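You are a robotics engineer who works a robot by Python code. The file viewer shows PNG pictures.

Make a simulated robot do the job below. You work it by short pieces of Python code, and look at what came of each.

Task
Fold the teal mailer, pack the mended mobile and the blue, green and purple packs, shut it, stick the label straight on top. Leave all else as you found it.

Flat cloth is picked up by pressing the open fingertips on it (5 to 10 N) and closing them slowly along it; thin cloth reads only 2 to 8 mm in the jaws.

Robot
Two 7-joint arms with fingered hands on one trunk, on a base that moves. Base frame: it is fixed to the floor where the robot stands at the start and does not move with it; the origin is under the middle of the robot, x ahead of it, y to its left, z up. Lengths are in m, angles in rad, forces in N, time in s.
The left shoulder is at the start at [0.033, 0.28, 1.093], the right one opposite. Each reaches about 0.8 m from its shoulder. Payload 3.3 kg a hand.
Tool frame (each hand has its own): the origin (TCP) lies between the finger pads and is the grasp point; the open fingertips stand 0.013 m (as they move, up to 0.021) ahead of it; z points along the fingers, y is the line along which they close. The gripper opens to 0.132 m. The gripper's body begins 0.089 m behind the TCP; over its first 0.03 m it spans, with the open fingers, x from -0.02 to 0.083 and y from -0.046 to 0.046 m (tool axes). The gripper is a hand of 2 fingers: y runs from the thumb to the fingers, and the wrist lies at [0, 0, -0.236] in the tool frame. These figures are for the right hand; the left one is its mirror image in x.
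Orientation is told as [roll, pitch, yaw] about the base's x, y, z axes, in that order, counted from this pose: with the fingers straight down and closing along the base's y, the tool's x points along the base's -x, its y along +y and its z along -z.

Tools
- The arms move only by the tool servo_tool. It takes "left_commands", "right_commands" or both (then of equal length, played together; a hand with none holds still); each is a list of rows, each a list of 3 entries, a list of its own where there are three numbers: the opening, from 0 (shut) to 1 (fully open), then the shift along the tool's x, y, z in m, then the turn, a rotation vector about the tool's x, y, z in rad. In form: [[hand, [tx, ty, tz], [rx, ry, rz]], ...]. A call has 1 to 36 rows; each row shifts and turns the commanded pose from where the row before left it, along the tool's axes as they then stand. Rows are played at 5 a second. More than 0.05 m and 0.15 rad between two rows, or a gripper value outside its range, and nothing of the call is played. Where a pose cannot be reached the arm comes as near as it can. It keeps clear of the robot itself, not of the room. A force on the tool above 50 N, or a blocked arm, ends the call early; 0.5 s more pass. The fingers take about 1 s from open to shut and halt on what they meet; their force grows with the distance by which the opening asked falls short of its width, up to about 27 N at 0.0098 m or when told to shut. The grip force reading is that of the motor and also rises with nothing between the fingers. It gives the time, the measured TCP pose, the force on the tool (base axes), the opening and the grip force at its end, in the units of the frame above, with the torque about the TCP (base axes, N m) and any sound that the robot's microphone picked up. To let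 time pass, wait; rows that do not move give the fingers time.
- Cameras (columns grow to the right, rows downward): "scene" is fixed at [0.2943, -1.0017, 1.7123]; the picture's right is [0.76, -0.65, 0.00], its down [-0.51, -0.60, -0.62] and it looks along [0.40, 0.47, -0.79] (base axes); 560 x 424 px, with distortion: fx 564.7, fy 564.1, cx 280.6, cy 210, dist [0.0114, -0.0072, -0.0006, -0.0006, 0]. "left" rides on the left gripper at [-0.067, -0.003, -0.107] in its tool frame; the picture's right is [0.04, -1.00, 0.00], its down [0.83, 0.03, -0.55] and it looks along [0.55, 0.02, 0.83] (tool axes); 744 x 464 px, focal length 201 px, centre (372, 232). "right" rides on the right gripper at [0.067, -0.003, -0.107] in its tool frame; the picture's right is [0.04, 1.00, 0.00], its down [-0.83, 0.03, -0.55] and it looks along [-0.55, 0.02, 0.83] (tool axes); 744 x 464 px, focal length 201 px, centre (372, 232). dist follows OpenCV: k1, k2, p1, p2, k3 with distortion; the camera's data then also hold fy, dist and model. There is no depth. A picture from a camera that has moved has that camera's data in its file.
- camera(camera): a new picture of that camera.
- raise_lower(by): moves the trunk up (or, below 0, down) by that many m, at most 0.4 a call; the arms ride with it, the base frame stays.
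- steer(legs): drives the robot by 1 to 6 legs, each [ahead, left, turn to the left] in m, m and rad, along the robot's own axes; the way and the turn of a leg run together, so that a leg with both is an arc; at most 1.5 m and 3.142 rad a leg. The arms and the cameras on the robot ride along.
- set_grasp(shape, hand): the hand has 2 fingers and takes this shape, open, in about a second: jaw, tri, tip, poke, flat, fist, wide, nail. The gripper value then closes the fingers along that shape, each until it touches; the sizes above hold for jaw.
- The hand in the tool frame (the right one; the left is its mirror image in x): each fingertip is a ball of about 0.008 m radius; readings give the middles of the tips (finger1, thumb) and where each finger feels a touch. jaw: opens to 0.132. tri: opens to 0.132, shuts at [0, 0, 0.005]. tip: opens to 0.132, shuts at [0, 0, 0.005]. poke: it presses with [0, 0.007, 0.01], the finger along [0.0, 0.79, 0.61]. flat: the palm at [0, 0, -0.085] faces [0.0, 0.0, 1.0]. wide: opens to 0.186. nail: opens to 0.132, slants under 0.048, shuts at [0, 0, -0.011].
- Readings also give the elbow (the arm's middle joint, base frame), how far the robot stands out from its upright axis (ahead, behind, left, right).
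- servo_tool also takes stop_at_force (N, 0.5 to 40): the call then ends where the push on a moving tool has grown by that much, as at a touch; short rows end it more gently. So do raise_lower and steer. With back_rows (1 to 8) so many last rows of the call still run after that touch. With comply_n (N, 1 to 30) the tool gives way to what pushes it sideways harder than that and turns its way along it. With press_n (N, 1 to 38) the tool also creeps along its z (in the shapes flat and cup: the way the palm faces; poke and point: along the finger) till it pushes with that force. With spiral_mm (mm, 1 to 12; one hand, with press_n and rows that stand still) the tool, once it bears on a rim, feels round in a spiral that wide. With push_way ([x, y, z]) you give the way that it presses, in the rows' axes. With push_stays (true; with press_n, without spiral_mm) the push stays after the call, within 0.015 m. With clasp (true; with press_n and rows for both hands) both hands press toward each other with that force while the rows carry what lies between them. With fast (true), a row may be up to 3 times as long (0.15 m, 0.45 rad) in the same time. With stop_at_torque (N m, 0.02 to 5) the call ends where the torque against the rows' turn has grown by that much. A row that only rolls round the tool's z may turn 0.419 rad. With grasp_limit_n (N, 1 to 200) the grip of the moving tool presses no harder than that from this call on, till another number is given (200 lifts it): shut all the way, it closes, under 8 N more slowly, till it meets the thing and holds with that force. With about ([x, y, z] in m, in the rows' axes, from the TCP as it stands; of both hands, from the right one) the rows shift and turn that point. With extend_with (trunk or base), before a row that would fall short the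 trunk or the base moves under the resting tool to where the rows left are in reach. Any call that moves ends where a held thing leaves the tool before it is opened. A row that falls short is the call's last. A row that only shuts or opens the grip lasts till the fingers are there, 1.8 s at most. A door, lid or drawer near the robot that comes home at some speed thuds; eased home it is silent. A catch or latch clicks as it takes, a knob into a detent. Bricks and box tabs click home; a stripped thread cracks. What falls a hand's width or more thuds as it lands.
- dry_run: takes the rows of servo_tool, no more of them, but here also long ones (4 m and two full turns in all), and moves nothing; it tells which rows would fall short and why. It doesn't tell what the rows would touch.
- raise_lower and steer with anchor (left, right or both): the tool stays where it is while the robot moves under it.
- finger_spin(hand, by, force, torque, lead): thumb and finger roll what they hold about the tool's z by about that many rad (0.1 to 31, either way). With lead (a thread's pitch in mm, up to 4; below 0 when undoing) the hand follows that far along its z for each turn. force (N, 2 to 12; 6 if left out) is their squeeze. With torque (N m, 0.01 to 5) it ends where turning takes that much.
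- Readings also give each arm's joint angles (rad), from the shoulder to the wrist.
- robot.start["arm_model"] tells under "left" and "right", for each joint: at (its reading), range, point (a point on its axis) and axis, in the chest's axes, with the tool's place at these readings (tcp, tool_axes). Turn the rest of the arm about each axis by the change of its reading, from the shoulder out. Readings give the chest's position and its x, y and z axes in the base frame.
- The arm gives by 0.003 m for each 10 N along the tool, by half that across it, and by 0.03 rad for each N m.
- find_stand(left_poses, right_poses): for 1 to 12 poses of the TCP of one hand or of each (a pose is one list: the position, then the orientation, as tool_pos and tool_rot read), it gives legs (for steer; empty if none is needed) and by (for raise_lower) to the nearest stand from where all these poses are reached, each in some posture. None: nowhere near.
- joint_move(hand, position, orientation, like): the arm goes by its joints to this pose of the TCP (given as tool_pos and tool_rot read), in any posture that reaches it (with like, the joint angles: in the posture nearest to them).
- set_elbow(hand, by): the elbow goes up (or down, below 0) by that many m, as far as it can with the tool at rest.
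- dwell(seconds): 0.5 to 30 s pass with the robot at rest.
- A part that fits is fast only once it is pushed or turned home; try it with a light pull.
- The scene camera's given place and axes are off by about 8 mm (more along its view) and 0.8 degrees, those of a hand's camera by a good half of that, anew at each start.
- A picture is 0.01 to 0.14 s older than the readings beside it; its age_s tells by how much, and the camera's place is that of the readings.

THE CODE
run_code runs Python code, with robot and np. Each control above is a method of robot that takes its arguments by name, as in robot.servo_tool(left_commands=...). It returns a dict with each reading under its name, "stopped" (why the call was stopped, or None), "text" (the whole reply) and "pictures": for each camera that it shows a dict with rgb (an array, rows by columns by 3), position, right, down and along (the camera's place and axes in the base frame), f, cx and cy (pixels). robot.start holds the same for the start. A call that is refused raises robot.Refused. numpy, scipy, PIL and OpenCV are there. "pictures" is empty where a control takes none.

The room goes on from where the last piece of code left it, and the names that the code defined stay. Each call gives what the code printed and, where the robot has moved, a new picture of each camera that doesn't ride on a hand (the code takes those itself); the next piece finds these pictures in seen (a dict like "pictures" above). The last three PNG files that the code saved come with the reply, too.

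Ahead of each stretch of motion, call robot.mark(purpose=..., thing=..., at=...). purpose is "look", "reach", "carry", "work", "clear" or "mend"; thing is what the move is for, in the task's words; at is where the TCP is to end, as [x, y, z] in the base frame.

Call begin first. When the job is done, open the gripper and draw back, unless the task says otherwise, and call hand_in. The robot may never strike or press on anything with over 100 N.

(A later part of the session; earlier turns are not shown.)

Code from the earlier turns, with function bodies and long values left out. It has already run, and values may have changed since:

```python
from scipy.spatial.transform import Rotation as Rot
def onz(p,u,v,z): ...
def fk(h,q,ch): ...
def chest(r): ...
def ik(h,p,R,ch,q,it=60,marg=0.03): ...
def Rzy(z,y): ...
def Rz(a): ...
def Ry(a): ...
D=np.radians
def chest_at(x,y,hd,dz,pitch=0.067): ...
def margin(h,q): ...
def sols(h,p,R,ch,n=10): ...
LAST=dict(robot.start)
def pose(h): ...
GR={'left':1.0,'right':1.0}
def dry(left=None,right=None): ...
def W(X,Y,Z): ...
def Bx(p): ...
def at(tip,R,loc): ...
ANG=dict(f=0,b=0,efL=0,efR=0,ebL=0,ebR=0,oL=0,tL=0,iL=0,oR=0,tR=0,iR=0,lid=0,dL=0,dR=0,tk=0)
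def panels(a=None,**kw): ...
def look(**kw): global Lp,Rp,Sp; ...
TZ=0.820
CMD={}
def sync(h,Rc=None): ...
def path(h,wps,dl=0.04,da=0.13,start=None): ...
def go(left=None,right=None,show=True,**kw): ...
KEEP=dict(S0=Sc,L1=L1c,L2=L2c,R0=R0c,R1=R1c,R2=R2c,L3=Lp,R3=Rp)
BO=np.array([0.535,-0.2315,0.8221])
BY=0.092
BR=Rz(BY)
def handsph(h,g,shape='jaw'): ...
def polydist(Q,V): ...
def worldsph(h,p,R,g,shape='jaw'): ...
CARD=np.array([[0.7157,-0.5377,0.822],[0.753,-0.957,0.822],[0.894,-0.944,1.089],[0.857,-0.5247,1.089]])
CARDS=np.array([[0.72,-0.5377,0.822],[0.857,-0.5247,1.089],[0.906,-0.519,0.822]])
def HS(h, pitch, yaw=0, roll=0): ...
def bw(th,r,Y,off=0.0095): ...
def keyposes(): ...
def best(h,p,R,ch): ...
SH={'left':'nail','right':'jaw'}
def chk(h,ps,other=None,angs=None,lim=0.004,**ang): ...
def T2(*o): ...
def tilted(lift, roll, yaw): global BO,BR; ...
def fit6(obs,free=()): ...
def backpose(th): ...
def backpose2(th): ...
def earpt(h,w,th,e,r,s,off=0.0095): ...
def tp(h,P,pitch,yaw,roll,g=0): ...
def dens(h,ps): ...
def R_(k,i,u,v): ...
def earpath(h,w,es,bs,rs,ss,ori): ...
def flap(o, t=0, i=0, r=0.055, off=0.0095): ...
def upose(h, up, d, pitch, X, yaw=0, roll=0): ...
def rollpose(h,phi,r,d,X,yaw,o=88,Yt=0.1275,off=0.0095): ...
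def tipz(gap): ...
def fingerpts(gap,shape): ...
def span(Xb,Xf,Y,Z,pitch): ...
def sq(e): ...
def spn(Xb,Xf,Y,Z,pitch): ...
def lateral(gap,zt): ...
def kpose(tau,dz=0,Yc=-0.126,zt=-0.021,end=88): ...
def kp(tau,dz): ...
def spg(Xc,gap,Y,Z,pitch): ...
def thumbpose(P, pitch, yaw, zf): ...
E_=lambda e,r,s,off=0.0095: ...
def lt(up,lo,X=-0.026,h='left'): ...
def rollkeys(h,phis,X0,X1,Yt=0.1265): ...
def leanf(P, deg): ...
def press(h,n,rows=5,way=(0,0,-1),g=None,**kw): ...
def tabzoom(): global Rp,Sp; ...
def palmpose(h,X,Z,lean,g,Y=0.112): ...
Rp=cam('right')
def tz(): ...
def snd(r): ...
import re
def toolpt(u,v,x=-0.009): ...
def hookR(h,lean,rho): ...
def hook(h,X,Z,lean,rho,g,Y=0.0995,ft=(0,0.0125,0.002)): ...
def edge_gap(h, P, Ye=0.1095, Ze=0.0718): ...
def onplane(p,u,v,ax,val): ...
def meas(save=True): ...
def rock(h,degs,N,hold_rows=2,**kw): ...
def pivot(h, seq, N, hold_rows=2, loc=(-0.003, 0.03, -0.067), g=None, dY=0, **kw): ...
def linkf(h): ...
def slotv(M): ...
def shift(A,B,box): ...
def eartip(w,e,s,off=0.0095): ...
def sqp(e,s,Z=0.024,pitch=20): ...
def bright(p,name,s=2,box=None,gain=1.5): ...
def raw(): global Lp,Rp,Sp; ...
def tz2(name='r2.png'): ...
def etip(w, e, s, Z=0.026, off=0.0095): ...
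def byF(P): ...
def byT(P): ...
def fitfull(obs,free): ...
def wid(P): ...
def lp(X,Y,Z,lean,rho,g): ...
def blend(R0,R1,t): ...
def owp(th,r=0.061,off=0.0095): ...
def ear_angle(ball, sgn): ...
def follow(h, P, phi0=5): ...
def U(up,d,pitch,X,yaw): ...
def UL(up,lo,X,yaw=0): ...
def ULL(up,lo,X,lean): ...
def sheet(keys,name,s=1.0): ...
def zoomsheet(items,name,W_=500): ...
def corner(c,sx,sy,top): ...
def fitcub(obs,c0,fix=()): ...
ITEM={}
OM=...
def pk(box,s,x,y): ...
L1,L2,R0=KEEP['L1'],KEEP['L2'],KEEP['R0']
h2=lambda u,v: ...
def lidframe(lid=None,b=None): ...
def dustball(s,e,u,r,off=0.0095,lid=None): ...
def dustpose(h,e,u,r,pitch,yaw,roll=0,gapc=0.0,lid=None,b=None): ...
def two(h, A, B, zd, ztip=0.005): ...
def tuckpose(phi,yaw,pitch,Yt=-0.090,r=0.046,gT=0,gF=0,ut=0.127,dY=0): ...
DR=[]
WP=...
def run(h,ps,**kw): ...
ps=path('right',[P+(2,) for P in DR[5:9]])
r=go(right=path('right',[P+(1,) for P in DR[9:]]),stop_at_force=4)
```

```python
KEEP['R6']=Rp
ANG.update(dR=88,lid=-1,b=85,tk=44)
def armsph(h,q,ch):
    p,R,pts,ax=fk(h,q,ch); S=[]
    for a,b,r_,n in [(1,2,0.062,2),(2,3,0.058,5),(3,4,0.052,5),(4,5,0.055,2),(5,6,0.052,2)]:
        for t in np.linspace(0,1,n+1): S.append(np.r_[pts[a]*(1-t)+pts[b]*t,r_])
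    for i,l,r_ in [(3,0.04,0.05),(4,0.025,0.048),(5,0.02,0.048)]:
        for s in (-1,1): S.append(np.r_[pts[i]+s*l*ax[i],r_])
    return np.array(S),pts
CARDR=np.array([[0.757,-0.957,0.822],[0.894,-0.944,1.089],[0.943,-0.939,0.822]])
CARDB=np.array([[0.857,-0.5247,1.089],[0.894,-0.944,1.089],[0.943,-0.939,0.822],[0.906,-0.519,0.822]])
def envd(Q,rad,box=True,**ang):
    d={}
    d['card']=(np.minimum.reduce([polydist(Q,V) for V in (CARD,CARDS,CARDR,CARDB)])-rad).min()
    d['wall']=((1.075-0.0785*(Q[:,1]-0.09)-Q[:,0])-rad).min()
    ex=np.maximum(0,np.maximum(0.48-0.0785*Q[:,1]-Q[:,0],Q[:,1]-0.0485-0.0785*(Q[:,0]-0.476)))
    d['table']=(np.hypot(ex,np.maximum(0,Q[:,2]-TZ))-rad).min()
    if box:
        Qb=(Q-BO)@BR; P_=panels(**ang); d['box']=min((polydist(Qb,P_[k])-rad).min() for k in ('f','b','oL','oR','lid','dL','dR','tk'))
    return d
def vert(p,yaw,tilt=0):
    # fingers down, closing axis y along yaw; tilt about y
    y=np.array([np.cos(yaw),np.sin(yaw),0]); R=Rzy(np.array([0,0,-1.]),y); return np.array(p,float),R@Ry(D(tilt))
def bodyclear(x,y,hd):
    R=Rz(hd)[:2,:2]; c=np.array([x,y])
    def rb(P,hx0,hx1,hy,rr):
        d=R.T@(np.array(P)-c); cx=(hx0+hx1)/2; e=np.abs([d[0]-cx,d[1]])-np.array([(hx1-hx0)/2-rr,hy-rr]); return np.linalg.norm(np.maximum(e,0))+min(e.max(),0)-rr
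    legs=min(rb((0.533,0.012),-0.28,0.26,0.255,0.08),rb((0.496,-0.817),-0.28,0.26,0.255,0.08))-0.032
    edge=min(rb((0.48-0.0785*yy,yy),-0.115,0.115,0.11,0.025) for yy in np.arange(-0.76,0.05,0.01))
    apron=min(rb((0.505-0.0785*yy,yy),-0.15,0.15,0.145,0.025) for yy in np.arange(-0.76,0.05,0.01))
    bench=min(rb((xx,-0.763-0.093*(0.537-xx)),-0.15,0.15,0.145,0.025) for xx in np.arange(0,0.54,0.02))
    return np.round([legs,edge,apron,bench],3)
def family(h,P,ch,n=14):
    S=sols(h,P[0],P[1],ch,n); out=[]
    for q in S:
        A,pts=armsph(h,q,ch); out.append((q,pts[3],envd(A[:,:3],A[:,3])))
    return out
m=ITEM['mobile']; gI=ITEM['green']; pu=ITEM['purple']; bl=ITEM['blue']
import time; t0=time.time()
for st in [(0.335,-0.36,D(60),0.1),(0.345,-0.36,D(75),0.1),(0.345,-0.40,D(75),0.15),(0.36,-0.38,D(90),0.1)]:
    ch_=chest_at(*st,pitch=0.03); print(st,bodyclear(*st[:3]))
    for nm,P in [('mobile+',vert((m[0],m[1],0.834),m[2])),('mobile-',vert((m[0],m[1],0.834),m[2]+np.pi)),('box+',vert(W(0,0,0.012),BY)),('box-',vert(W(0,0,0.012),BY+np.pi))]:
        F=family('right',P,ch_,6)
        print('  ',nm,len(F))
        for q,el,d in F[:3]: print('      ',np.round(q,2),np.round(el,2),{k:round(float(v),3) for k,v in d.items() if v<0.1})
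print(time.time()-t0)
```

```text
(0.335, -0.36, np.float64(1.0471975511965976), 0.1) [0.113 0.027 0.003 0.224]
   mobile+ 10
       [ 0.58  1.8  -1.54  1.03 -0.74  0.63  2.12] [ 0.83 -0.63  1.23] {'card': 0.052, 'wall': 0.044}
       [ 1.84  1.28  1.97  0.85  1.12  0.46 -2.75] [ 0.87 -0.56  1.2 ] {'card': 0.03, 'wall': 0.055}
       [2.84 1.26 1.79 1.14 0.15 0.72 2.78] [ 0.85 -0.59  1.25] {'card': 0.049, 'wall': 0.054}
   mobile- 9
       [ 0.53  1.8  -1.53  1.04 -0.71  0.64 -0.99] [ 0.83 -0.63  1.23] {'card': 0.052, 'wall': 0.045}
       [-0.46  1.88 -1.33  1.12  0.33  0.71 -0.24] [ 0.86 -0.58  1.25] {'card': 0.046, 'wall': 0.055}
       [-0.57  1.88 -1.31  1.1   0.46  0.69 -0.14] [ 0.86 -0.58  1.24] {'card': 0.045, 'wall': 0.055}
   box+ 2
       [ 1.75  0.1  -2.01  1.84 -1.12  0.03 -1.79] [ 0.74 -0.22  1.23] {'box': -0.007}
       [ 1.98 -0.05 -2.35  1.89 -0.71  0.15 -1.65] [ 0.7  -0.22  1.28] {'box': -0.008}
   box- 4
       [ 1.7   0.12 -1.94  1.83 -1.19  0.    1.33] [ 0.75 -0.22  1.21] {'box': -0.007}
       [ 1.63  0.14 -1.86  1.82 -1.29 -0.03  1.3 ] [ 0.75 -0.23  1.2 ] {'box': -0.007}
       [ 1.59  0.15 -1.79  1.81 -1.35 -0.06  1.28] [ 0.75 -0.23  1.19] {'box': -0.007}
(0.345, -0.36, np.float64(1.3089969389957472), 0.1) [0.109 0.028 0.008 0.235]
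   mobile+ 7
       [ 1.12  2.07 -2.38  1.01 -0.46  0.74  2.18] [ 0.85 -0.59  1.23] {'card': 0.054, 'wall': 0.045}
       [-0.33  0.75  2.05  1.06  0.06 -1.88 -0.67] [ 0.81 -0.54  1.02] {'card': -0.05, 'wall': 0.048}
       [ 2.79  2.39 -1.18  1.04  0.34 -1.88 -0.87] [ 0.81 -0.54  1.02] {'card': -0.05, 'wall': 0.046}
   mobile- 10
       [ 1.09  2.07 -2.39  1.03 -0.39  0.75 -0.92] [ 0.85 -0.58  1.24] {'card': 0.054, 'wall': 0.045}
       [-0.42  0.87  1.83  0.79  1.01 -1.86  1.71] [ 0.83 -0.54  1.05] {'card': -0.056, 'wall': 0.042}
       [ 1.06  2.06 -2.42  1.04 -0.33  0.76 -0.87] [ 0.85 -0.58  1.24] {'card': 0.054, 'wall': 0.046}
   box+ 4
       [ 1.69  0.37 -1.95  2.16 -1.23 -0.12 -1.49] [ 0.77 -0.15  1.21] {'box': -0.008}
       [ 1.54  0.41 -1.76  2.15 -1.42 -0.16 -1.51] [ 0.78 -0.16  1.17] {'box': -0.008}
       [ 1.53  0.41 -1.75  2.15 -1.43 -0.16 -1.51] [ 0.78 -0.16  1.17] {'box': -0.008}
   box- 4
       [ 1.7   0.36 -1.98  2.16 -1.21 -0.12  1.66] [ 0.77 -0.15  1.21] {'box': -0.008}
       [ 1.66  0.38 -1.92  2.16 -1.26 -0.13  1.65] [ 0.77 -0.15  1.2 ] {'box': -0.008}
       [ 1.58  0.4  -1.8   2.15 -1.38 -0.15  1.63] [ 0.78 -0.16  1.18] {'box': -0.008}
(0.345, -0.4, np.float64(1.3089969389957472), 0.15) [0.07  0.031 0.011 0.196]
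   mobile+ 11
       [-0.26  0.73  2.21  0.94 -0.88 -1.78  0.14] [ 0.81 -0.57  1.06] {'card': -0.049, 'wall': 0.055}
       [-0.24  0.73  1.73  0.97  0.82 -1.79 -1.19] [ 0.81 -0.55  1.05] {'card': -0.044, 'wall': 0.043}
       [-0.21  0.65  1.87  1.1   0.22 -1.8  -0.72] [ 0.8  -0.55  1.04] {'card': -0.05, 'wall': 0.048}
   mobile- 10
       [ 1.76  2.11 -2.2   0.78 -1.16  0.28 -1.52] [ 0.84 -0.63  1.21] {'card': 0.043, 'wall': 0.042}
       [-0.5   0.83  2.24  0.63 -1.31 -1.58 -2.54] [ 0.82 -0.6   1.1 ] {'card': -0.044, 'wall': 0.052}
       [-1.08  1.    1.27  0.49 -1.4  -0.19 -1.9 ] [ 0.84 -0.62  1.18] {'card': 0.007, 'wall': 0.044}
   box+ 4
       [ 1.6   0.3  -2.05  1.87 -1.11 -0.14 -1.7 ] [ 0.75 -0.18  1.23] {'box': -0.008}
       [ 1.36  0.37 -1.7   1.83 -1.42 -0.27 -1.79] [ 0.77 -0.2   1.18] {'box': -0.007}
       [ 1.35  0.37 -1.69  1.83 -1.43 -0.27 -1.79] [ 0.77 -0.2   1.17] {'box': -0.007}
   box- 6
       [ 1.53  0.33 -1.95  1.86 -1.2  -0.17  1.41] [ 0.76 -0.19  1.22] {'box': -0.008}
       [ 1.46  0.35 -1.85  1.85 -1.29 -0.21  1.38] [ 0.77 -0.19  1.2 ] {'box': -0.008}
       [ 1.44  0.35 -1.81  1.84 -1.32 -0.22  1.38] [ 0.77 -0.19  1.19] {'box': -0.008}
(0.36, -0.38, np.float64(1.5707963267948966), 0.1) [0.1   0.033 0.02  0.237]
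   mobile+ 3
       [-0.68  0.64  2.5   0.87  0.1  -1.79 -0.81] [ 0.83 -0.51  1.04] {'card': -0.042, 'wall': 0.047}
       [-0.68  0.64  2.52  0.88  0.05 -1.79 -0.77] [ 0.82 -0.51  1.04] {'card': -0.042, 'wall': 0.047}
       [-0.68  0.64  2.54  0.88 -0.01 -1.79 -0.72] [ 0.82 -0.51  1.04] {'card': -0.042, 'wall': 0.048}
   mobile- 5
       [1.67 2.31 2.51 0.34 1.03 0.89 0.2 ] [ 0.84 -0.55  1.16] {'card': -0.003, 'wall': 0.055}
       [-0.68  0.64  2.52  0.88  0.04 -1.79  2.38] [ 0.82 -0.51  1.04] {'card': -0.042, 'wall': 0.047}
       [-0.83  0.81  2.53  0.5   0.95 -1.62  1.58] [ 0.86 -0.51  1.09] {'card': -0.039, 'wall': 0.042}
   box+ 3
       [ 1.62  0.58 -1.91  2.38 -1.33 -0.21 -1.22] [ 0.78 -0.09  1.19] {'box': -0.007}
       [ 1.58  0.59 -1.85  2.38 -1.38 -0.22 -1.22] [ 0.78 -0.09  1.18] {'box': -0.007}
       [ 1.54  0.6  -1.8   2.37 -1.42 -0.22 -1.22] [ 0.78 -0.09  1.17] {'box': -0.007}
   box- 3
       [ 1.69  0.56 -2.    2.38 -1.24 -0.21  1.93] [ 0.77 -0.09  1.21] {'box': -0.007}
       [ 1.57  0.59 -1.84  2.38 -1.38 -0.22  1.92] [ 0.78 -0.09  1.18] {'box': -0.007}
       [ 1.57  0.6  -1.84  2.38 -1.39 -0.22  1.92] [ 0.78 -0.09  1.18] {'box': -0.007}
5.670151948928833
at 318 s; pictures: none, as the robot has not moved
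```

```python
for z in (0.40,0.42,0.44): print(z,[np.round(onz(R0,*h2(*a),z),3) for a in [(957,30),(975,67),(1100,74),(1215,72)]])
print('wall R0',[np.round(onz(R0,*h2(*a),0.82),3) for a in [(650,763),(945,753),(0,670),(190,765)]])
R1=KEEP['R1']; print('wall R1',[np.round(onz(R1,*a,0.82),3) for a in [(470,312),(598,310),(160,319),(0,135)]])
R3=KEEP['R3']; print('wall R3',[np.round(onz(R3,*a,0.82),3) for a in [(330,324),(420,319),(216,330.5),(260,327.5),(720,299)]])
print('wall L2',[np.round(onz(L2,*h2(*a),0.82),3) for a in [(1070,745),(1230,552),(1487,243)]])
R6=KEEP['R6']; print('wall R6',[np.round(onz(R6,*h2(*a),0.82),3) for a in [(704,790),(778,610)]])
zoomsheet([('R6',(315,290,395,400)),('L6',(205,165,305,265)),('L5',(200,195,300,275))],'a.png')
```

```text
0.4 [array([ 0.125, -0.147,  0.4  ]), array([ 0.157, -0.113,  0.4  ]), array([0.158, 0.053, 0.4  ]), array([0.15 , 0.202, 0.4  ])]
0.42 [array([ 0.13 , -0.154,  0.42 ]), array([ 0.161, -0.121,  0.42 ]), array([0.162, 0.04 , 0.42 ]), array([0.154, 0.185, 0.42 ])]
0.44 [array([ 0.135, -0.162,  0.44 ]), array([ 0.165, -0.129,  0.44 ]), array([0.166, 0.027, 0.44 ]), array([0.159, 0.168, 0.44 ])]
wall R0 [array([ 1.137, -0.544,  0.82 ]), array([ 1.089, -0.034,  0.82 ]), array([ 0.854, -1.361,  0.82 ]), array([ 1.155, -1.335,  0.82 ])]
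wall R1 [array([ 1.102, -0.326,  0.82 ]), array([1.07 , 0.089, 0.82 ]), array([ 1.193, -1.331,  0.82 ]), array([ 0.646, -1.328,  0.82 ])]
wall R3 [array([ 1.124, -0.513,  0.82 ]), array([ 1.113, -0.322,  0.82 ]), array([ 1.138, -0.746,  0.82 ]), array([ 1.128, -0.655,  0.82 ]), array([1.044, 0.325, 0.82 ])]
wall L2 [array([ 1.164, -0.961,  0.82 ]), array([ 1.115, -0.446,  0.82 ]), array([ 1.088, -0.139,  0.82 ])]
wall R6 [array([ 1.173, -0.891,  0.82 ]), array([ 1.138, -0.486,  0.82 ])]
at 318 s; pictures: a.png
```

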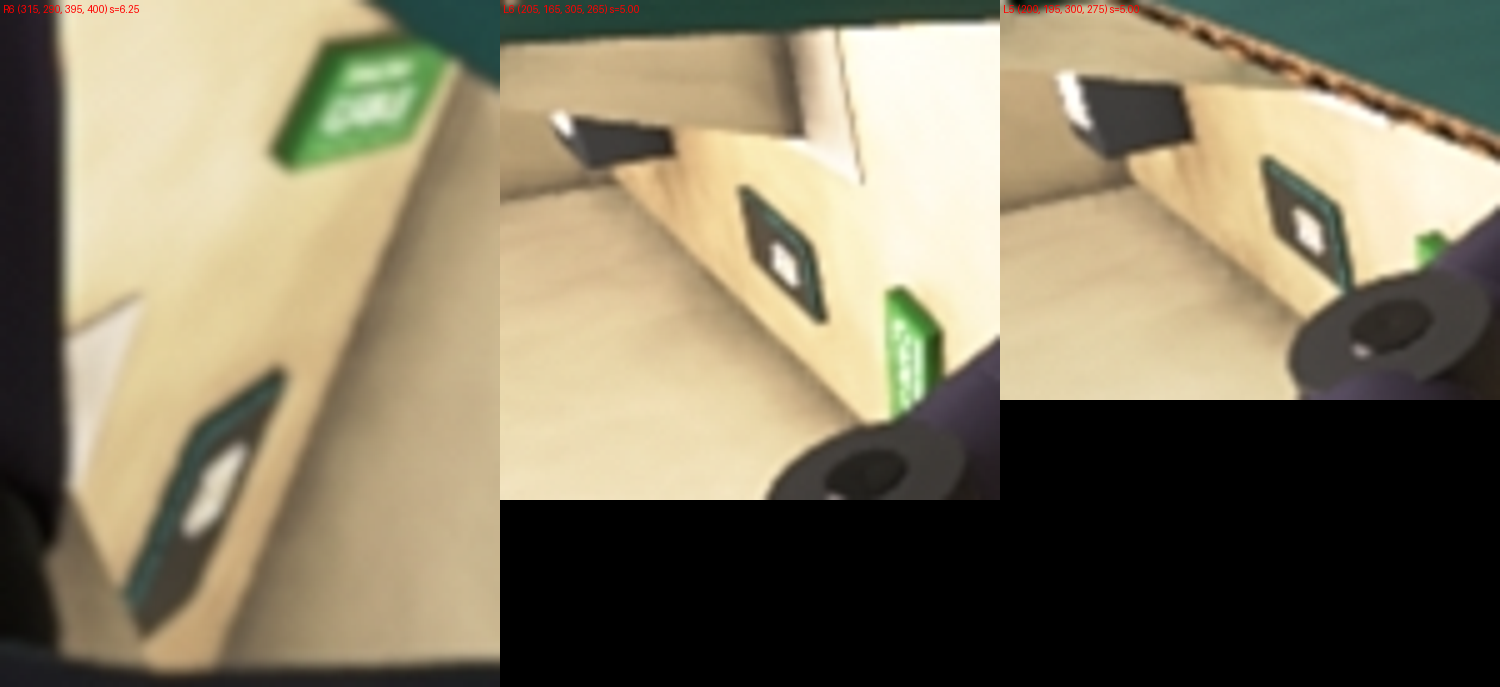

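```python
b=(315,290);s=6.25
OM+=[('R6',(1,1,0),*pk(b,s,278,365)),('R6',(1,1,1),*pk(b,s,290,376)),('R6',(-1,1,0),*pk(b,s,196,422)),('R6',(-1,-1,0),*pk(b,s,122,595)),('R6',(1,-1,1),*pk(b,s,197,592)),
('L6',(-1,-1,1),*pk((205,165),5,236,188)),('L6',(-1,1,0),*pk((205,165),5,315,240)),('L6',(1,1,1),*pk((205,165),5,322,326)),('L6',(1,-1,1),*pk((205,165),5,252,252))]
ITEM['mobile']=fitcub([o for o in OM if not(o[0]=='L2' and o[1]==(-1,-1,0))],[1.0,-0.72,0,0.07,0.14,0.01]); m=ITEM['mobile']
def bodyclear(x,y,hd):
    R=Rz(hd)[:2,:2]; c=np.array([x,y])
    def rb(P,hx0,hx1,hy,rr):
        d=R.T@(np.array(P)-c); cx=(hx0+hx1)/2; e=np.abs([d[0]-cx,d[1]])-np.array([(hx1-hx0)/2-rr,hy-rr]); return np.linalg.norm(np.maximum(e,0))+min(e.max(),0)-rr
    legs=min(rb((0.533,0.012),-0.28,0.26,0.255,0.08),rb((0.496,-0.817),-0.28,0.26,0.255,0.08))-0.032
    edge=min(rb((0.48-0.0785*yy,yy),-0.11,0.10,0.10,0.02) for yy in np.arange(-0.76,0.05,0.01))
    apron=min(rb((0.505-0.0785*yy,yy),-0.14,0.13,0.135,0.02) for yy in np.arange(-0.76,0.05,0.01))
    bench=min(rb((xx,-0.763-0.093*(0.537-xx)),-0.15,0.15,0.145,0.025) for xx in np.arange(0,0.54,0.02))
    return np.round([legs,edge,apron,bench],3)
def grasp(c,axis,flip,tilt,z=0.0095):
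    # tips astride the thing c across its x (axis 0) or y (axis 1); tilt>0: wrist to the camera's side
    _,R=vert((0,0,0),c[2]+axis*np.pi/2+flip*np.pi,-tilt)
    return at(np.array([c[0],c[1],TZ+z]),R,[0,0,0.005]),R
def place(X,Y,z,flip,tilt,lean,yaw=0):
    _,R=vert((0,0,0),BY+flip*np.pi+D(yaw),-tilt); R=Rot.from_rotvec(BR[:,1]*D(-lean)).as_matrix()@R
    return at(W(X,Y,z),R,[0,0,0.005]),R
for f in (0,1):
    P=grasp(m,0,f,20); print(f,np.round(P[0]-0.236*P[1][:,2],3),'cam',np.round(P[0]+P[1]@[0.067,0,-0.107],3))
    P=place(0,0,0.01,f,20,6); print(f,np.round(Bx(P[0]-0.236*P[1][:,2]),3),'cam',np.round(Bx(P[0]+P[1]@[0.067,0,-0.107]),3))
S,N=handsph('right',0.095/0.186,'wide'); print(np.round(S[:13],3).tolist())
S,N=handsph('right',0.075/0.186,'wide'); print(np.round(S[:13],3).tolist())
```

```text
[ 1.0264 -0.6898  0.0195  0.0622  0.1334  0.0082] res [1.0, -1.4, -0.6, -0.8, 0.4, 0.1, 1.0, -0.1, 1.0, 1.3, -0.5, 2.4, 0.8, -0.1, -0.1, 1.6, 1.2, -0.4, -1.4, -0.4, -0.1, 0.5, -0.1, 0.6, -0.4, 0.4, -4.0, 9.3, -0.0, 0.2, 1.0, -0.2, 0.5, 0.8, -0.6, -1.1, 0.7, 0.9]
0 [ 1.025 -0.607  1.056] cam [ 1.024 -0.589  0.912]
0 [-0.024  0.082  0.235] cam [-0.009  0.101  0.092]
1 [ 1.028 -0.772  1.056] cam [ 1.028 -0.791  0.912]
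1 [-0.024 -0.082  0.235] cam [-0.009 -0.101  0.092]
[[0.0, 0.031, -0.089, 0.012], [0.0, 0.037, -0.082, 0.012], [0.0, 0.043, -0.074, 0.012], [0.0, 0.049, -0.067, 0.012], [0.0, 0.055, -0.059, 0.012], [0.0, 0.061, -0.052, 0.012], [0.0, 0.06, -0.043, 0.01], [0.0, 0.059, -0.034, 0.01], [0.0, 0.058, -0.025, 0.01], [0.0, 0.057, -0.016, 0.008], [0.0, 0.056, -0.009, 0.008], [0.0, 0.056, -0.002, 0.008], [0.0, 0.056, 0.005, 0.008]]
[[0.0, 0.031, -0.089, 0.012], [0.0, 0.037, -0.081, 0.012], [0.0, 0.042, -0.074, 0.012], [0.0, 0.048, -0.066, 0.012], [0.0, 0.054, -0.058, 0.012], [0.0, 0.059, -0.05, 0.012], [0.0, 0.057, -0.042, 0.01], [0.0, 0.055, -0.033, 0.01], [0.0, 0.052, -0.024, 0.01], [0.0, 0.05, -0.016, 0.008], [0.0, 0.048, -0.009, 0.008], [0.0, 0.047, -0.002, 0.008], [0.0, 0.046, 0.005, 0.008]]
at 318 s; pictures: none, as the robot has not moved
```

```python
TGT={'mobile':grasp(m,0,1,-15),'green':grasp(gI,1,0,-15),'green2':grasp(gI,1,1,-15),'blue':grasp(bl,1,0,-15),'blue2':grasp(bl,1,1,-15),'purple':grasp(pu,0,0,-30),'box':place(0.004,0,0.012,0,-15,6)}
for k,P in TGT.items(): print(k,'wrist',np.round(P[0]-0.236*P[1][:,2],3),'cam',np.round(P[0]+P[1]@[0.067,0,-0.107],3))
SE2=[[1.0,1.0,-1.5,1.3,-0.8,0.3,0],[1.0,1.0,-1.5,1.3,-0.8,0.3,2],[1.0,1.0,-1.5,1.3,-0.8,0.3,-2],[0.4,1.8,-1.4,1.1,-0.5,0.6,-1],[0.4,1.8,-1.4,1.1,-0.5,0.6,2],[-0.4,1.6,-0.8,1.1,-0.5,0.6,0],[-0.4,1.6,-0.8,1.1,-0.5,0.6,2],[1.7,0.1,-2,1.8,-1.1,0,-1.7],[1.7,0.1,-2,1.8,-1.1,0,1.3]]
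def bestup(h,P,ch,seeds=SE2):
    out=None
    for s in seeds:
        q,e=ik(h,P[0],P[1],ch,s,40)
        if e>1e-3: continue
        A,pts=armsph(h,q,ch); d=envd(A[:,:3],A[:,3]); sc=min(min(d.values()),0.06)+0.1*min(margin(h,q),0.4)
        if out is None or sc>out[0]: out=(sc,q,d,pts[3])
    return out
for st in [(0.345,-0.44,D(50),0.1),(0.345,-0.44,D(60),0.1),(0.345,-0.41,D(45),0.1),(0.34,-0.44,D(40),0.1),(0.345,-0.33,D(60),0.1)]:
    ch_=chest_at(*st,pitch=0.03); print(np.round(st,2),bodyclear(*st[:3]))
    for k in ('mobile','green','green2','blue','blue2','purple','box'):
        o=bestup('right',TGT[k],ch_)
        print('   ',k,None if o is None else (np.round(o[1],2).tolist(),np.round(o[3],2).tolist(),{a:round(float(v),3) for a,v in o[2].items() if v<0.1}))
```

```text
mobile wrist [ 1.025 -0.627  1.062] cam [ 1.027 -0.725  0.955]
green wrist [ 1.076 -0.463  1.062] cam [ 0.979 -0.448  0.955]
green2 wrist [ 0.953 -0.444  1.062] cam [ 1.05  -0.459  0.955]
blue wrist [ 0.802 -1.024  1.062] cam [ 0.705 -1.038  0.955]
blue2 wrist [ 0.678 -1.041  1.062] cam [ 0.775 -1.027  0.955]
purple wrist [ 0.934 -0.102  1.038] cam [0.931 0.02  0.96 ]
box wrist [ 0.557 -0.184  1.066] cam [ 0.584 -0.089  0.959]
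[ 0.34 -0.44  0.87  0.1 ] [0.071 0.036 0.015 0.141]
    mobile ([-1.03, 2.38, -0.5, 1.38, -0.16, 0.54, -0.11], [0.86, -0.59, 1.27], {'card': 0.056, 'wall': 0.051})
    green None
    green2 ([1.81, 1.0, -2.22, 1.51, -1.1, -0.12, -1.61], [0.87, -0.61, 1.22], {'card': 0.042, 'wall': 0.098})
    blue ([0.99, 2.02, -2.47, 1.1, -0.49, 0.76, 0.05], [0.72, -0.85, 1.24], {'card': 0.039})
    blue2 ([1.24, 2.52, -2.42, 1.32, -0.26, 0.57, 2.97], [0.58, -0.88, 1.25], {})
    purple None
    box ([1.59, -0.2, -1.82, 1.42, -1.29, -0.25, -2.08], [0.69, -0.33, 1.18], {'box': 0.015})
[ 0.34 -0.44  1.05  0.1 ] [0.041 0.038 0.017 0.143]
    mobile ([-0.59, 2.05, -0.7, 1.46, -0.48, 0.41, -0.39], [0.88, -0.61, 1.28], {'card': 0.068, 'wall': 0.049})
    green ([1.69, 1.02, -2.35, 0.77, -1.24, 0.75, 0.96], [0.89, -0.52, 1.19], {'card': 0.03, 'wall': -0.02})
    green2 ([-0.79, 2.08, 0.06, 1.77, -0.75, -0.06, -1.42], [0.88, -0.57, 1.27], {'card': 0.06, 'wall': 0.098})
    blue None
    blue2 ([1.73, 2.51, -1.94, 0.19, -1.35, 0.51, 1.79], [0.66, -0.84, 1.16], {})
    purple None
    box ([1.76, -0.08, -2.04, 1.7, -1.13, -0.18, -1.75], [0.7, -0.28, 1.23], {'box': 0.013})
[ 0.34 -0.41  0.79  0.1 ] [0.108 0.034 0.013 0.172]
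    mobile ([-1.11, 2.43, -0.46, 1.29, -0.12, 0.6, -0.11], [0.85, -0.58, 1.26], {'card': 0.053, 'wall': 0.051})
    green None
    green2 ([1.79, 0.92, -2.21, 1.45, -1.08, -0.09, -1.67], [0.85, -0.6, 1.22], {'card': 0.041, 'wall': 0.098})
    blue ([0.9, 1.89, -2.43, 0.97, -0.44, 0.86, 0.08], [0.71, -0.83, 1.23], {'card': 0.039})
    blue2 ([1.25, 2.39, -2.37, 1.22, -0.3, 0.62, 2.96], [0.58, -0.87, 1.24], {})
    purple None
    box ([1.55, -0.22, -1.77, 1.48, -1.34, -0.31, -2.09], [0.7, -0.33, 1.18], {'box': 0.015})
[ 0.34 -0.44  0.7   0.1 ] [0.102 0.043 0.023 0.145]
    mobile ([1.66, 0.85, -2.29, 0.75, -1.27, 0.3, -0.95], [0.83, -0.66, 1.19], {'card': 0.029, 'wall': 0.041})
    green None
    green2 ([1.72, 0.64, -2.18, 1.19, -1.06, 0.03, -1.7], [0.83, -0.59, 1.21], {'card': 0.032, 'wall': 0.098})
    blue ([0.57, 1.89, -1.86, 1.18, -0.67, 0.69, 0.05], [0.69, -0.88, 1.25], {'card': 0.04})
    blue2 ([-0.73, 1.63, -1.97, 1.25, 1.36, -0.04, -2.23], [0.72, -0.87, 1.2], {})
    purple None
    box ([1.47, -0.37, -1.66, 1.1, -1.35, -0.34, -2.43], [0.66, -0.37, 1.16], {'box': 0.017})
[ 0.34 -0.33  1.05  0.1 ] [0.098 0.029 0.008 0.253]
    mobile ([-0.6, 1.97, -1.11, 1.3, -0.06, 0.52, -0.39], [0.87, -0.53, 1.26], {'card': 0.062, 'wall': 0.05})
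    green ([-0.92, 1.97, -0.12, 1.12, -0.68, 0.88, 1.21], [0.89, -0.48, 1.24], {'card': 0.084, 'wall': -0.017})
    green2 ([-0.47, 2.15, -0.65, 1.88, -0.31, -0.05, -1.54], [0.87, -0.49, 1.31], {'card': 0.058, 'wall': 0.098})
    blue None
    blue2 None
    purple ([1.13, 0.61, -0.86, 0.86, -1.13, -0.29, 2.5], [0.85, -0.32, 1.1], {'wall': 0.075})
    box ([1.77, -0.02, -2.05, 2.22, -1.25, -0.37, -1.31], [0.72, -0.18, 1.23], {'box': 0.012})
at 318 s; pictures: none, as the robot has not moved
```

```python
B2=np.array([0.340,-0.44,D(51)]); cur=np.array(LAST['robot x, y, heading'])
def carry(P,frm,to):
    # a pose that rides with the robot from stand frm to stand to
    Rr=Rz(to[2]-frm[2]); return np.r_[to[:2],0]+Rr@(P[0]-np.r_[frm[:2],0]),Rr@P[1]
def arc(a,b,n=10):
    dth=b[2]-a[2]; d=Rz(-a[2])@np.r_[b[:2]-a[:2],0]; k=1 if abs(dth)<1e-6 else (dth/2)/np.sin(dth/2); v=Rz(-dth/2)@d*k; out=[]
    for t in np.linspace(0,1,n+1):
        th=dth*t; kk=1 if abs(th)<1e-6 else np.sin(th/2)/(th/2); out.append(np.r_[a[:2]+(Rz(a[2]+th/2)@v*t*kk)[:2],a[2]+th])
    return out
PK=(np.array([0.78,-0.385,0.97]),Rz(D(50))@TGT['mobile'][1]); PKr=carry(PK,B2,cur); print(PKr[0])
pl0,Rl0=pose('left'); PKl=(np.array([0.43,0.0,0.99]),Rl0)
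ch=chest(LAST)
qr=bestup('right',PKr,ch)[1]; ql,e=ik('left',*PKl,ch,LAST['left_joint angles']); print(np.round(qr,2),np.round(ql,2),e)
for st in arc(cur,B2):
    c_=chest_at(*st,0.1,pitch=0.03); out=[]
    for h,q in (('right',qr),('left',ql)):
        A,pts=armsph(h,q,c_); p_,R_=fk(h,q,c_)[:2]; Q,rad,N=worldsph(h,p_,R_,0.45,SH[h]); d=envd(np.r_[A[:,:3],Q],np.r_[A[:,3],rad]); out.append({a:round(float(v),3) for a,v in d.items() if v<0.12})
    print(np.round(st,3),bodyclear(*st),out)
ANG['lid']=-2
BKP=[dustpose('right',e,0.078,r_,42,yw,2,b=85) for e,r_,yw in [(145,0.051,48),(122,0.052,43),(100,0.055,38),(82,0.062,34)]]
ANG['lid']=-1
go_=0.084/0.186
ps0=path('right',[P+(1,) for P in BKP])
pr=path('right',[(W(-0.005,-0.15,0.152),blend(BKP[-1][1],PKr[1],0.1),0.04,2),(PKr[0],PKr[1],go_)],start=ps0[-1])
sync('left')
pl=path('left',[(W(-0.008,0.028,0.05),Rl0,0.03,2),(W(-0.02,0.045,0.105),Rl0,0.03,2),(W(-0.06,0.06,0.145),Rl0,0.03,2),(PKl[0],Rl0,0.03,4)])
print(len(pr),len(pl)); chk('right',pr,other=pl,lim=0.008); chk('left',pl[1:],lim=0.005)
dry(right=ps0+pr,left=[(CMD['left'][0],CMD['left'][1],0.03)]*4+pl)
```

```text
[ 0.3594 -0.5193  0.97  ]
[ 2.26  0.52 -2.15  2.21 -1.34  0.33 -0.06] [ 2.65  0.79 -2.54  2.48 -0.61  0.27  1.62] 0.07135770666508556
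[ 0.147 -0.13  -0.306] [0.052 0.218 0.202 0.482] [{}, {'box': 0.085}]
[ 0.148 -0.169 -0.186] [0.069 0.226 0.213 0.453] [{}, {'box': 0.094}]
[ 0.153 -0.207 -0.067] [0.085 0.231 0.221 0.426] [{}, {'box': 0.105}]
[ 0.163 -0.245  0.053] [0.1   0.233 0.227 0.401] [{}, {'box': 0.118}]
[ 0.177 -0.281  0.172] [0.115 0.217 0.208 0.359] [{}, {}]
[ 0.196 -0.315  0.292] [0.128 0.193 0.181 0.311] [{}, {}]
[ 0.218 -0.346  0.412] [0.141 0.166 0.151 0.266] [{'card': 0.102}, {}]
[ 0.244 -0.375  0.531] [0.153 0.137 0.12  0.227] [{'card': 0.094}, {}]
[ 0.273 -0.4    0.651] [0.164 0.107 0.087 0.192] [{'card': 0.097}, {}]
[ 0.306 -0.422  0.771] [0.129 0.074 0.054 0.164] [{'card': 0.09}, {}]
[ 0.34 -0.44  0.89] [0.071 0.041 0.02  0.142] [{'card': 0.108}, {}]
18 10
DRY 22 left hand would fall short: row 12, 13, 14 (row 12: joint 3, 4 at its end (1 is at the shoulder); short by 0.031 m and 0.0 rad; the last pose is in reach with the trunk moved by -0.2 m; with extend_with the robot looks for a place from which the rows are in reach)
left fingertips at the last pose, as now bent (base frame): [[0.428, -0.012, 0.99], [0.432, 0.006, 0.985]]
right fingertips at the last pose, as now bent (base frame): [[0.355, -0.519, 0.964], [0.363, -0.521, 0.966]]
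at 318 s; pictures: scene
```

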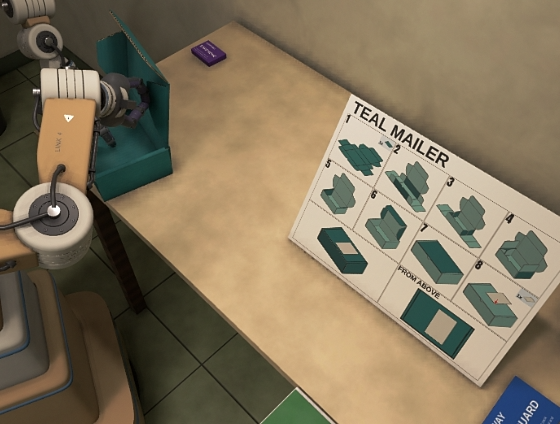

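```python
PKl=(np.array([0.505,0.02,0.965]),Rl0)
pl=path('left',[(W(-0.008,0.028,0.05),Rl0,0.03,2),(W(-0.02,0.045,0.105),Rl0,0.03,2),(W(-0.055,0.07,0.135),Rl0,0.03,2),(PKl[0],Rl0,0.03,4)])
r_=dry(right=ps0+pr,left=[(CMD['left'][0],CMD['left'][1],0.03)]*4+pl)
if 'every row' in r_['text']:
    robot.mark(purpose="clear",thing="teal mailer",at=list(map(float,PKr[0])))
    r=go(right=ps0,show=False); sync('left')
    pl=path('left',[(W(-0.008,0.028,0.05),Rl0,0.03,2),(W(-0.02,0.045,0.105),Rl0,0.03,2),(W(-0.055,0.07,0.135),Rl0,0.03,2),(PKl[0],Rl0,0.03,4)])
    r=go(right=pr,left=pl)
    look()
```

```text
DRY 22 left hand would fall short: row 13, 14 (row 13: joint 4 at its end (1 is at the shoulder); short by 0.015 m and 0.0 rad; the last pose is in reach with the trunk moved by 0.1 m; with extend_with the robot looks for a place from which the rows are in reach)
left fingertips at the last pose, as now bent (base frame): [[0.503, 0.008, 0.966], [0.507, 0.026, 0.961]]
right fingertips at the last pose, as now bent (base frame): [[0.355, -0.519, 0.964], [0.363, -0.521, 0.966]]
at 318 s; pictures: scene
```

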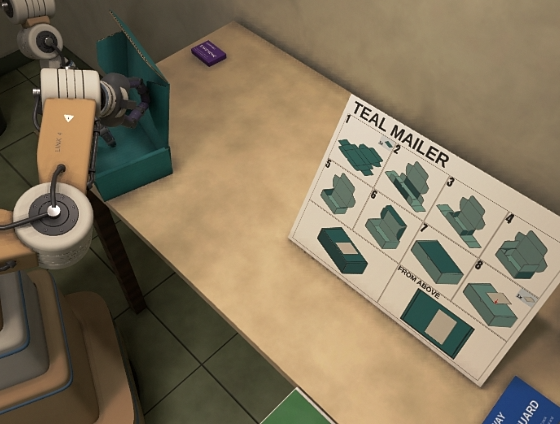

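```python
import inspect
B0=np.array(LAST['robot x, y, heading']); print(B0,B2)
pl0,Rl0=CMD['left']
def mkpl(P,z):
    z=np.array(z,float); z/=np.linalg.norm(z); Rp_=Rzy(z,Rl0[:,1])
    return path('left',[(W(-0.008,0.028,0.05),blend(Rl0,Rp_,0.2),0.03),(W(-0.02,0.045,0.10),blend(Rl0,Rp_,0.6),0.03),(P,Rp_,0.03)]),Rp_
for P,z in [((0.53,-0.02,0.955),(0.05,-0.2,-0.98)),((0.52,-0.02,0.955),(0.0,-0.15,-0.98)),((0.53,-0.04,0.955),(0.1,-0.3,-0.95))]:
    pl,Rpk=mkpl(P,z); chk('left',pl); r=dry(left=pl)
    for b in arc(B0,np.array(B2),10):
        q=carry((np.array(P),Rpk),B0,b); Q,rad,N=worldsph('left',*q,0.03,'jaw'); print(np.round(q[0],3),round(envd(Q,rad)['box'],3),end=' | ')
    print()
```

```text
[ 0.1472 -0.13   -0.306 ] [ 0.34   -0.44    0.8901]
DRY 6 every row is in reach
left fingertips at the last pose, as now bent (base frame): [[0.527, -0.031, 0.953], [0.532, -0.013, 0.951]]
[ 0.53  -0.02   0.955] 0.048 | [ 0.515 -0.014  0.955] 0.049 | [ 0.499 -0.01   0.955] 0.053 | [ 0.483 -0.007  0.955] 0.062 | [ 0.467 -0.007  0.955] 0.071 | [ 0.45  -0.008  0.955] 0.082 | [ 0.434 -0.012  0.955] 0.093 | [ 0.419 -0.017  0.955] 0.104 | [ 0.404 -0.024  0.955] 0.115 | [ 0.39  -0.033  0.955] 0.125 | [ 0.378 -0.043  0.955] 0.134 | 
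DRY 6 every row is in reach
left fingertips at the last pose, as now bent (base frame): [[0.517, -0.031, 0.952], [0.522, -0.013, 0.952]]
[ 0.52  -0.02   0.955] 0.048 | [ 0.505 -0.015  0.955] 0.051 | [ 0.489 -0.012  0.955] 0.058 | [ 0.474 -0.011  0.955] 0.067 | [ 0.458 -0.011  0.955] 0.077 | [ 0.442 -0.014  0.955] 0.087 | [ 0.427 -0.018  0.955] 0.098 | [ 0.412 -0.025  0.955] 0.109 | [ 0.398 -0.032  0.955] 0.119 | [ 0.386 -0.042  0.955] 0.128 | [ 0.374 -0.053  0.955] 0.135 | 
DRY 5 every row is in reach
left fingertips at the last pose, as now bent (base frame): [[0.528, -0.052, 0.954], [0.532, -0.033, 0.95]]
[ 0.53  -0.04   0.955] 0.049 | [ 0.517 -0.034  0.955] 0.047 | [ 0.504 -0.029  0.955] 0.05 | [ 0.49  -0.026  0.955] 0.056 | [ 0.476 -0.025  0.955] 0.065 | [ 0.462 -0.025  0.955] 0.073 | [ 0.447 -0.027  0.955] 0.081 | [ 0.434 -0.03   0.955] 0.09 | [ 0.42  -0.036  0.955] 0.1 | [ 0.408 -0.043  0.955] 0.109 | [ 0.396 -0.051  0.955] 0.117 | 
at 318 s; pictures: scene
```

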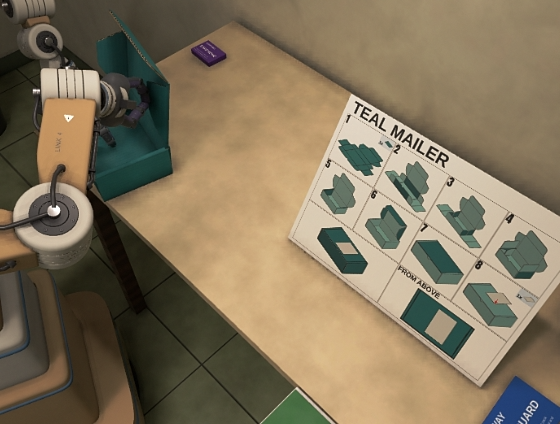

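```python
robot.mark(purpose='clear',thing='teal mailer',at=[0.359,-0.519,0.97])
r=go(right=ps0)
print(sync('left'))
pl,Rpk=mkpl((0.52,-0.02,0.955),(0.0,-0.15,-0.98))
pr2=pr if np.linalg.norm(CMD['right'][0]-ps0[-1][0])<0.003 else None
print(len(pr2)); r=go(right=pr2,left=pl)
look()
```

```text
t 318.9 stopped: None
  right [0.5958, -0.2576, 0.9796] [0.843, 0.018, -0.775] F [0.7, 0.7, 0.2] gap 0.0002 g 26.9 q [ 1.29  0.39 -1.13  1.74 -1.06 -0.3   1.56]
  > left_touch: [-, [-0.0045, -0.0094, 0.0128]]
  > right joints allow a turn about the tool's z of: [1.571, -5.061]
  err right [ 0.0004 -0.0008 -0.0008] 0.01 tips [array([ 0.0337, -0.1239,  0.1579]), array([ 0.0293, -0.1285,  0.1523])]
[-0.001   0.0024 -0.0063]
18
t 323.7 stopped: None
  left [0.5203, -0.0213, 0.954] [0.138, 0.033, 2.902] F [0.2, 0.5, -0.5] gap 0.0036 g 0.0 q [ 2.05  0.71 -1.87  2.26 -1.22  0.23  1.62]
  right [0.3605, -0.5184, 0.9685] [-0.003, 0.264, 1.266] F [-0.4, -0.2, -0.2] gap 0.0812 g 0.1 q [ 2.28  0.5  -2.17  2.22 -1.31  0.33 -0.03]
  > left joints allow a turn about the tool's z of: [4.538, -1.396]
  > right joints allow a turn about the tool's z of: [2.967, -2.967]
  err left [ 0.0003 -0.0013 -0.001 ] 0.011 tips [array([-0.0834,  0.0821,  0.1287]), array([-0.0814,  0.1034,  0.1257])]
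  err right [ 0.0011  0.0009 -0.0015] 0.004 tips [array([-0.2098, -0.4184,  0.1418]), array([-0.1104, -0.432 ,  0.1414])]
at 324 s; pictures: scene, l.png, r.png, s.png
```

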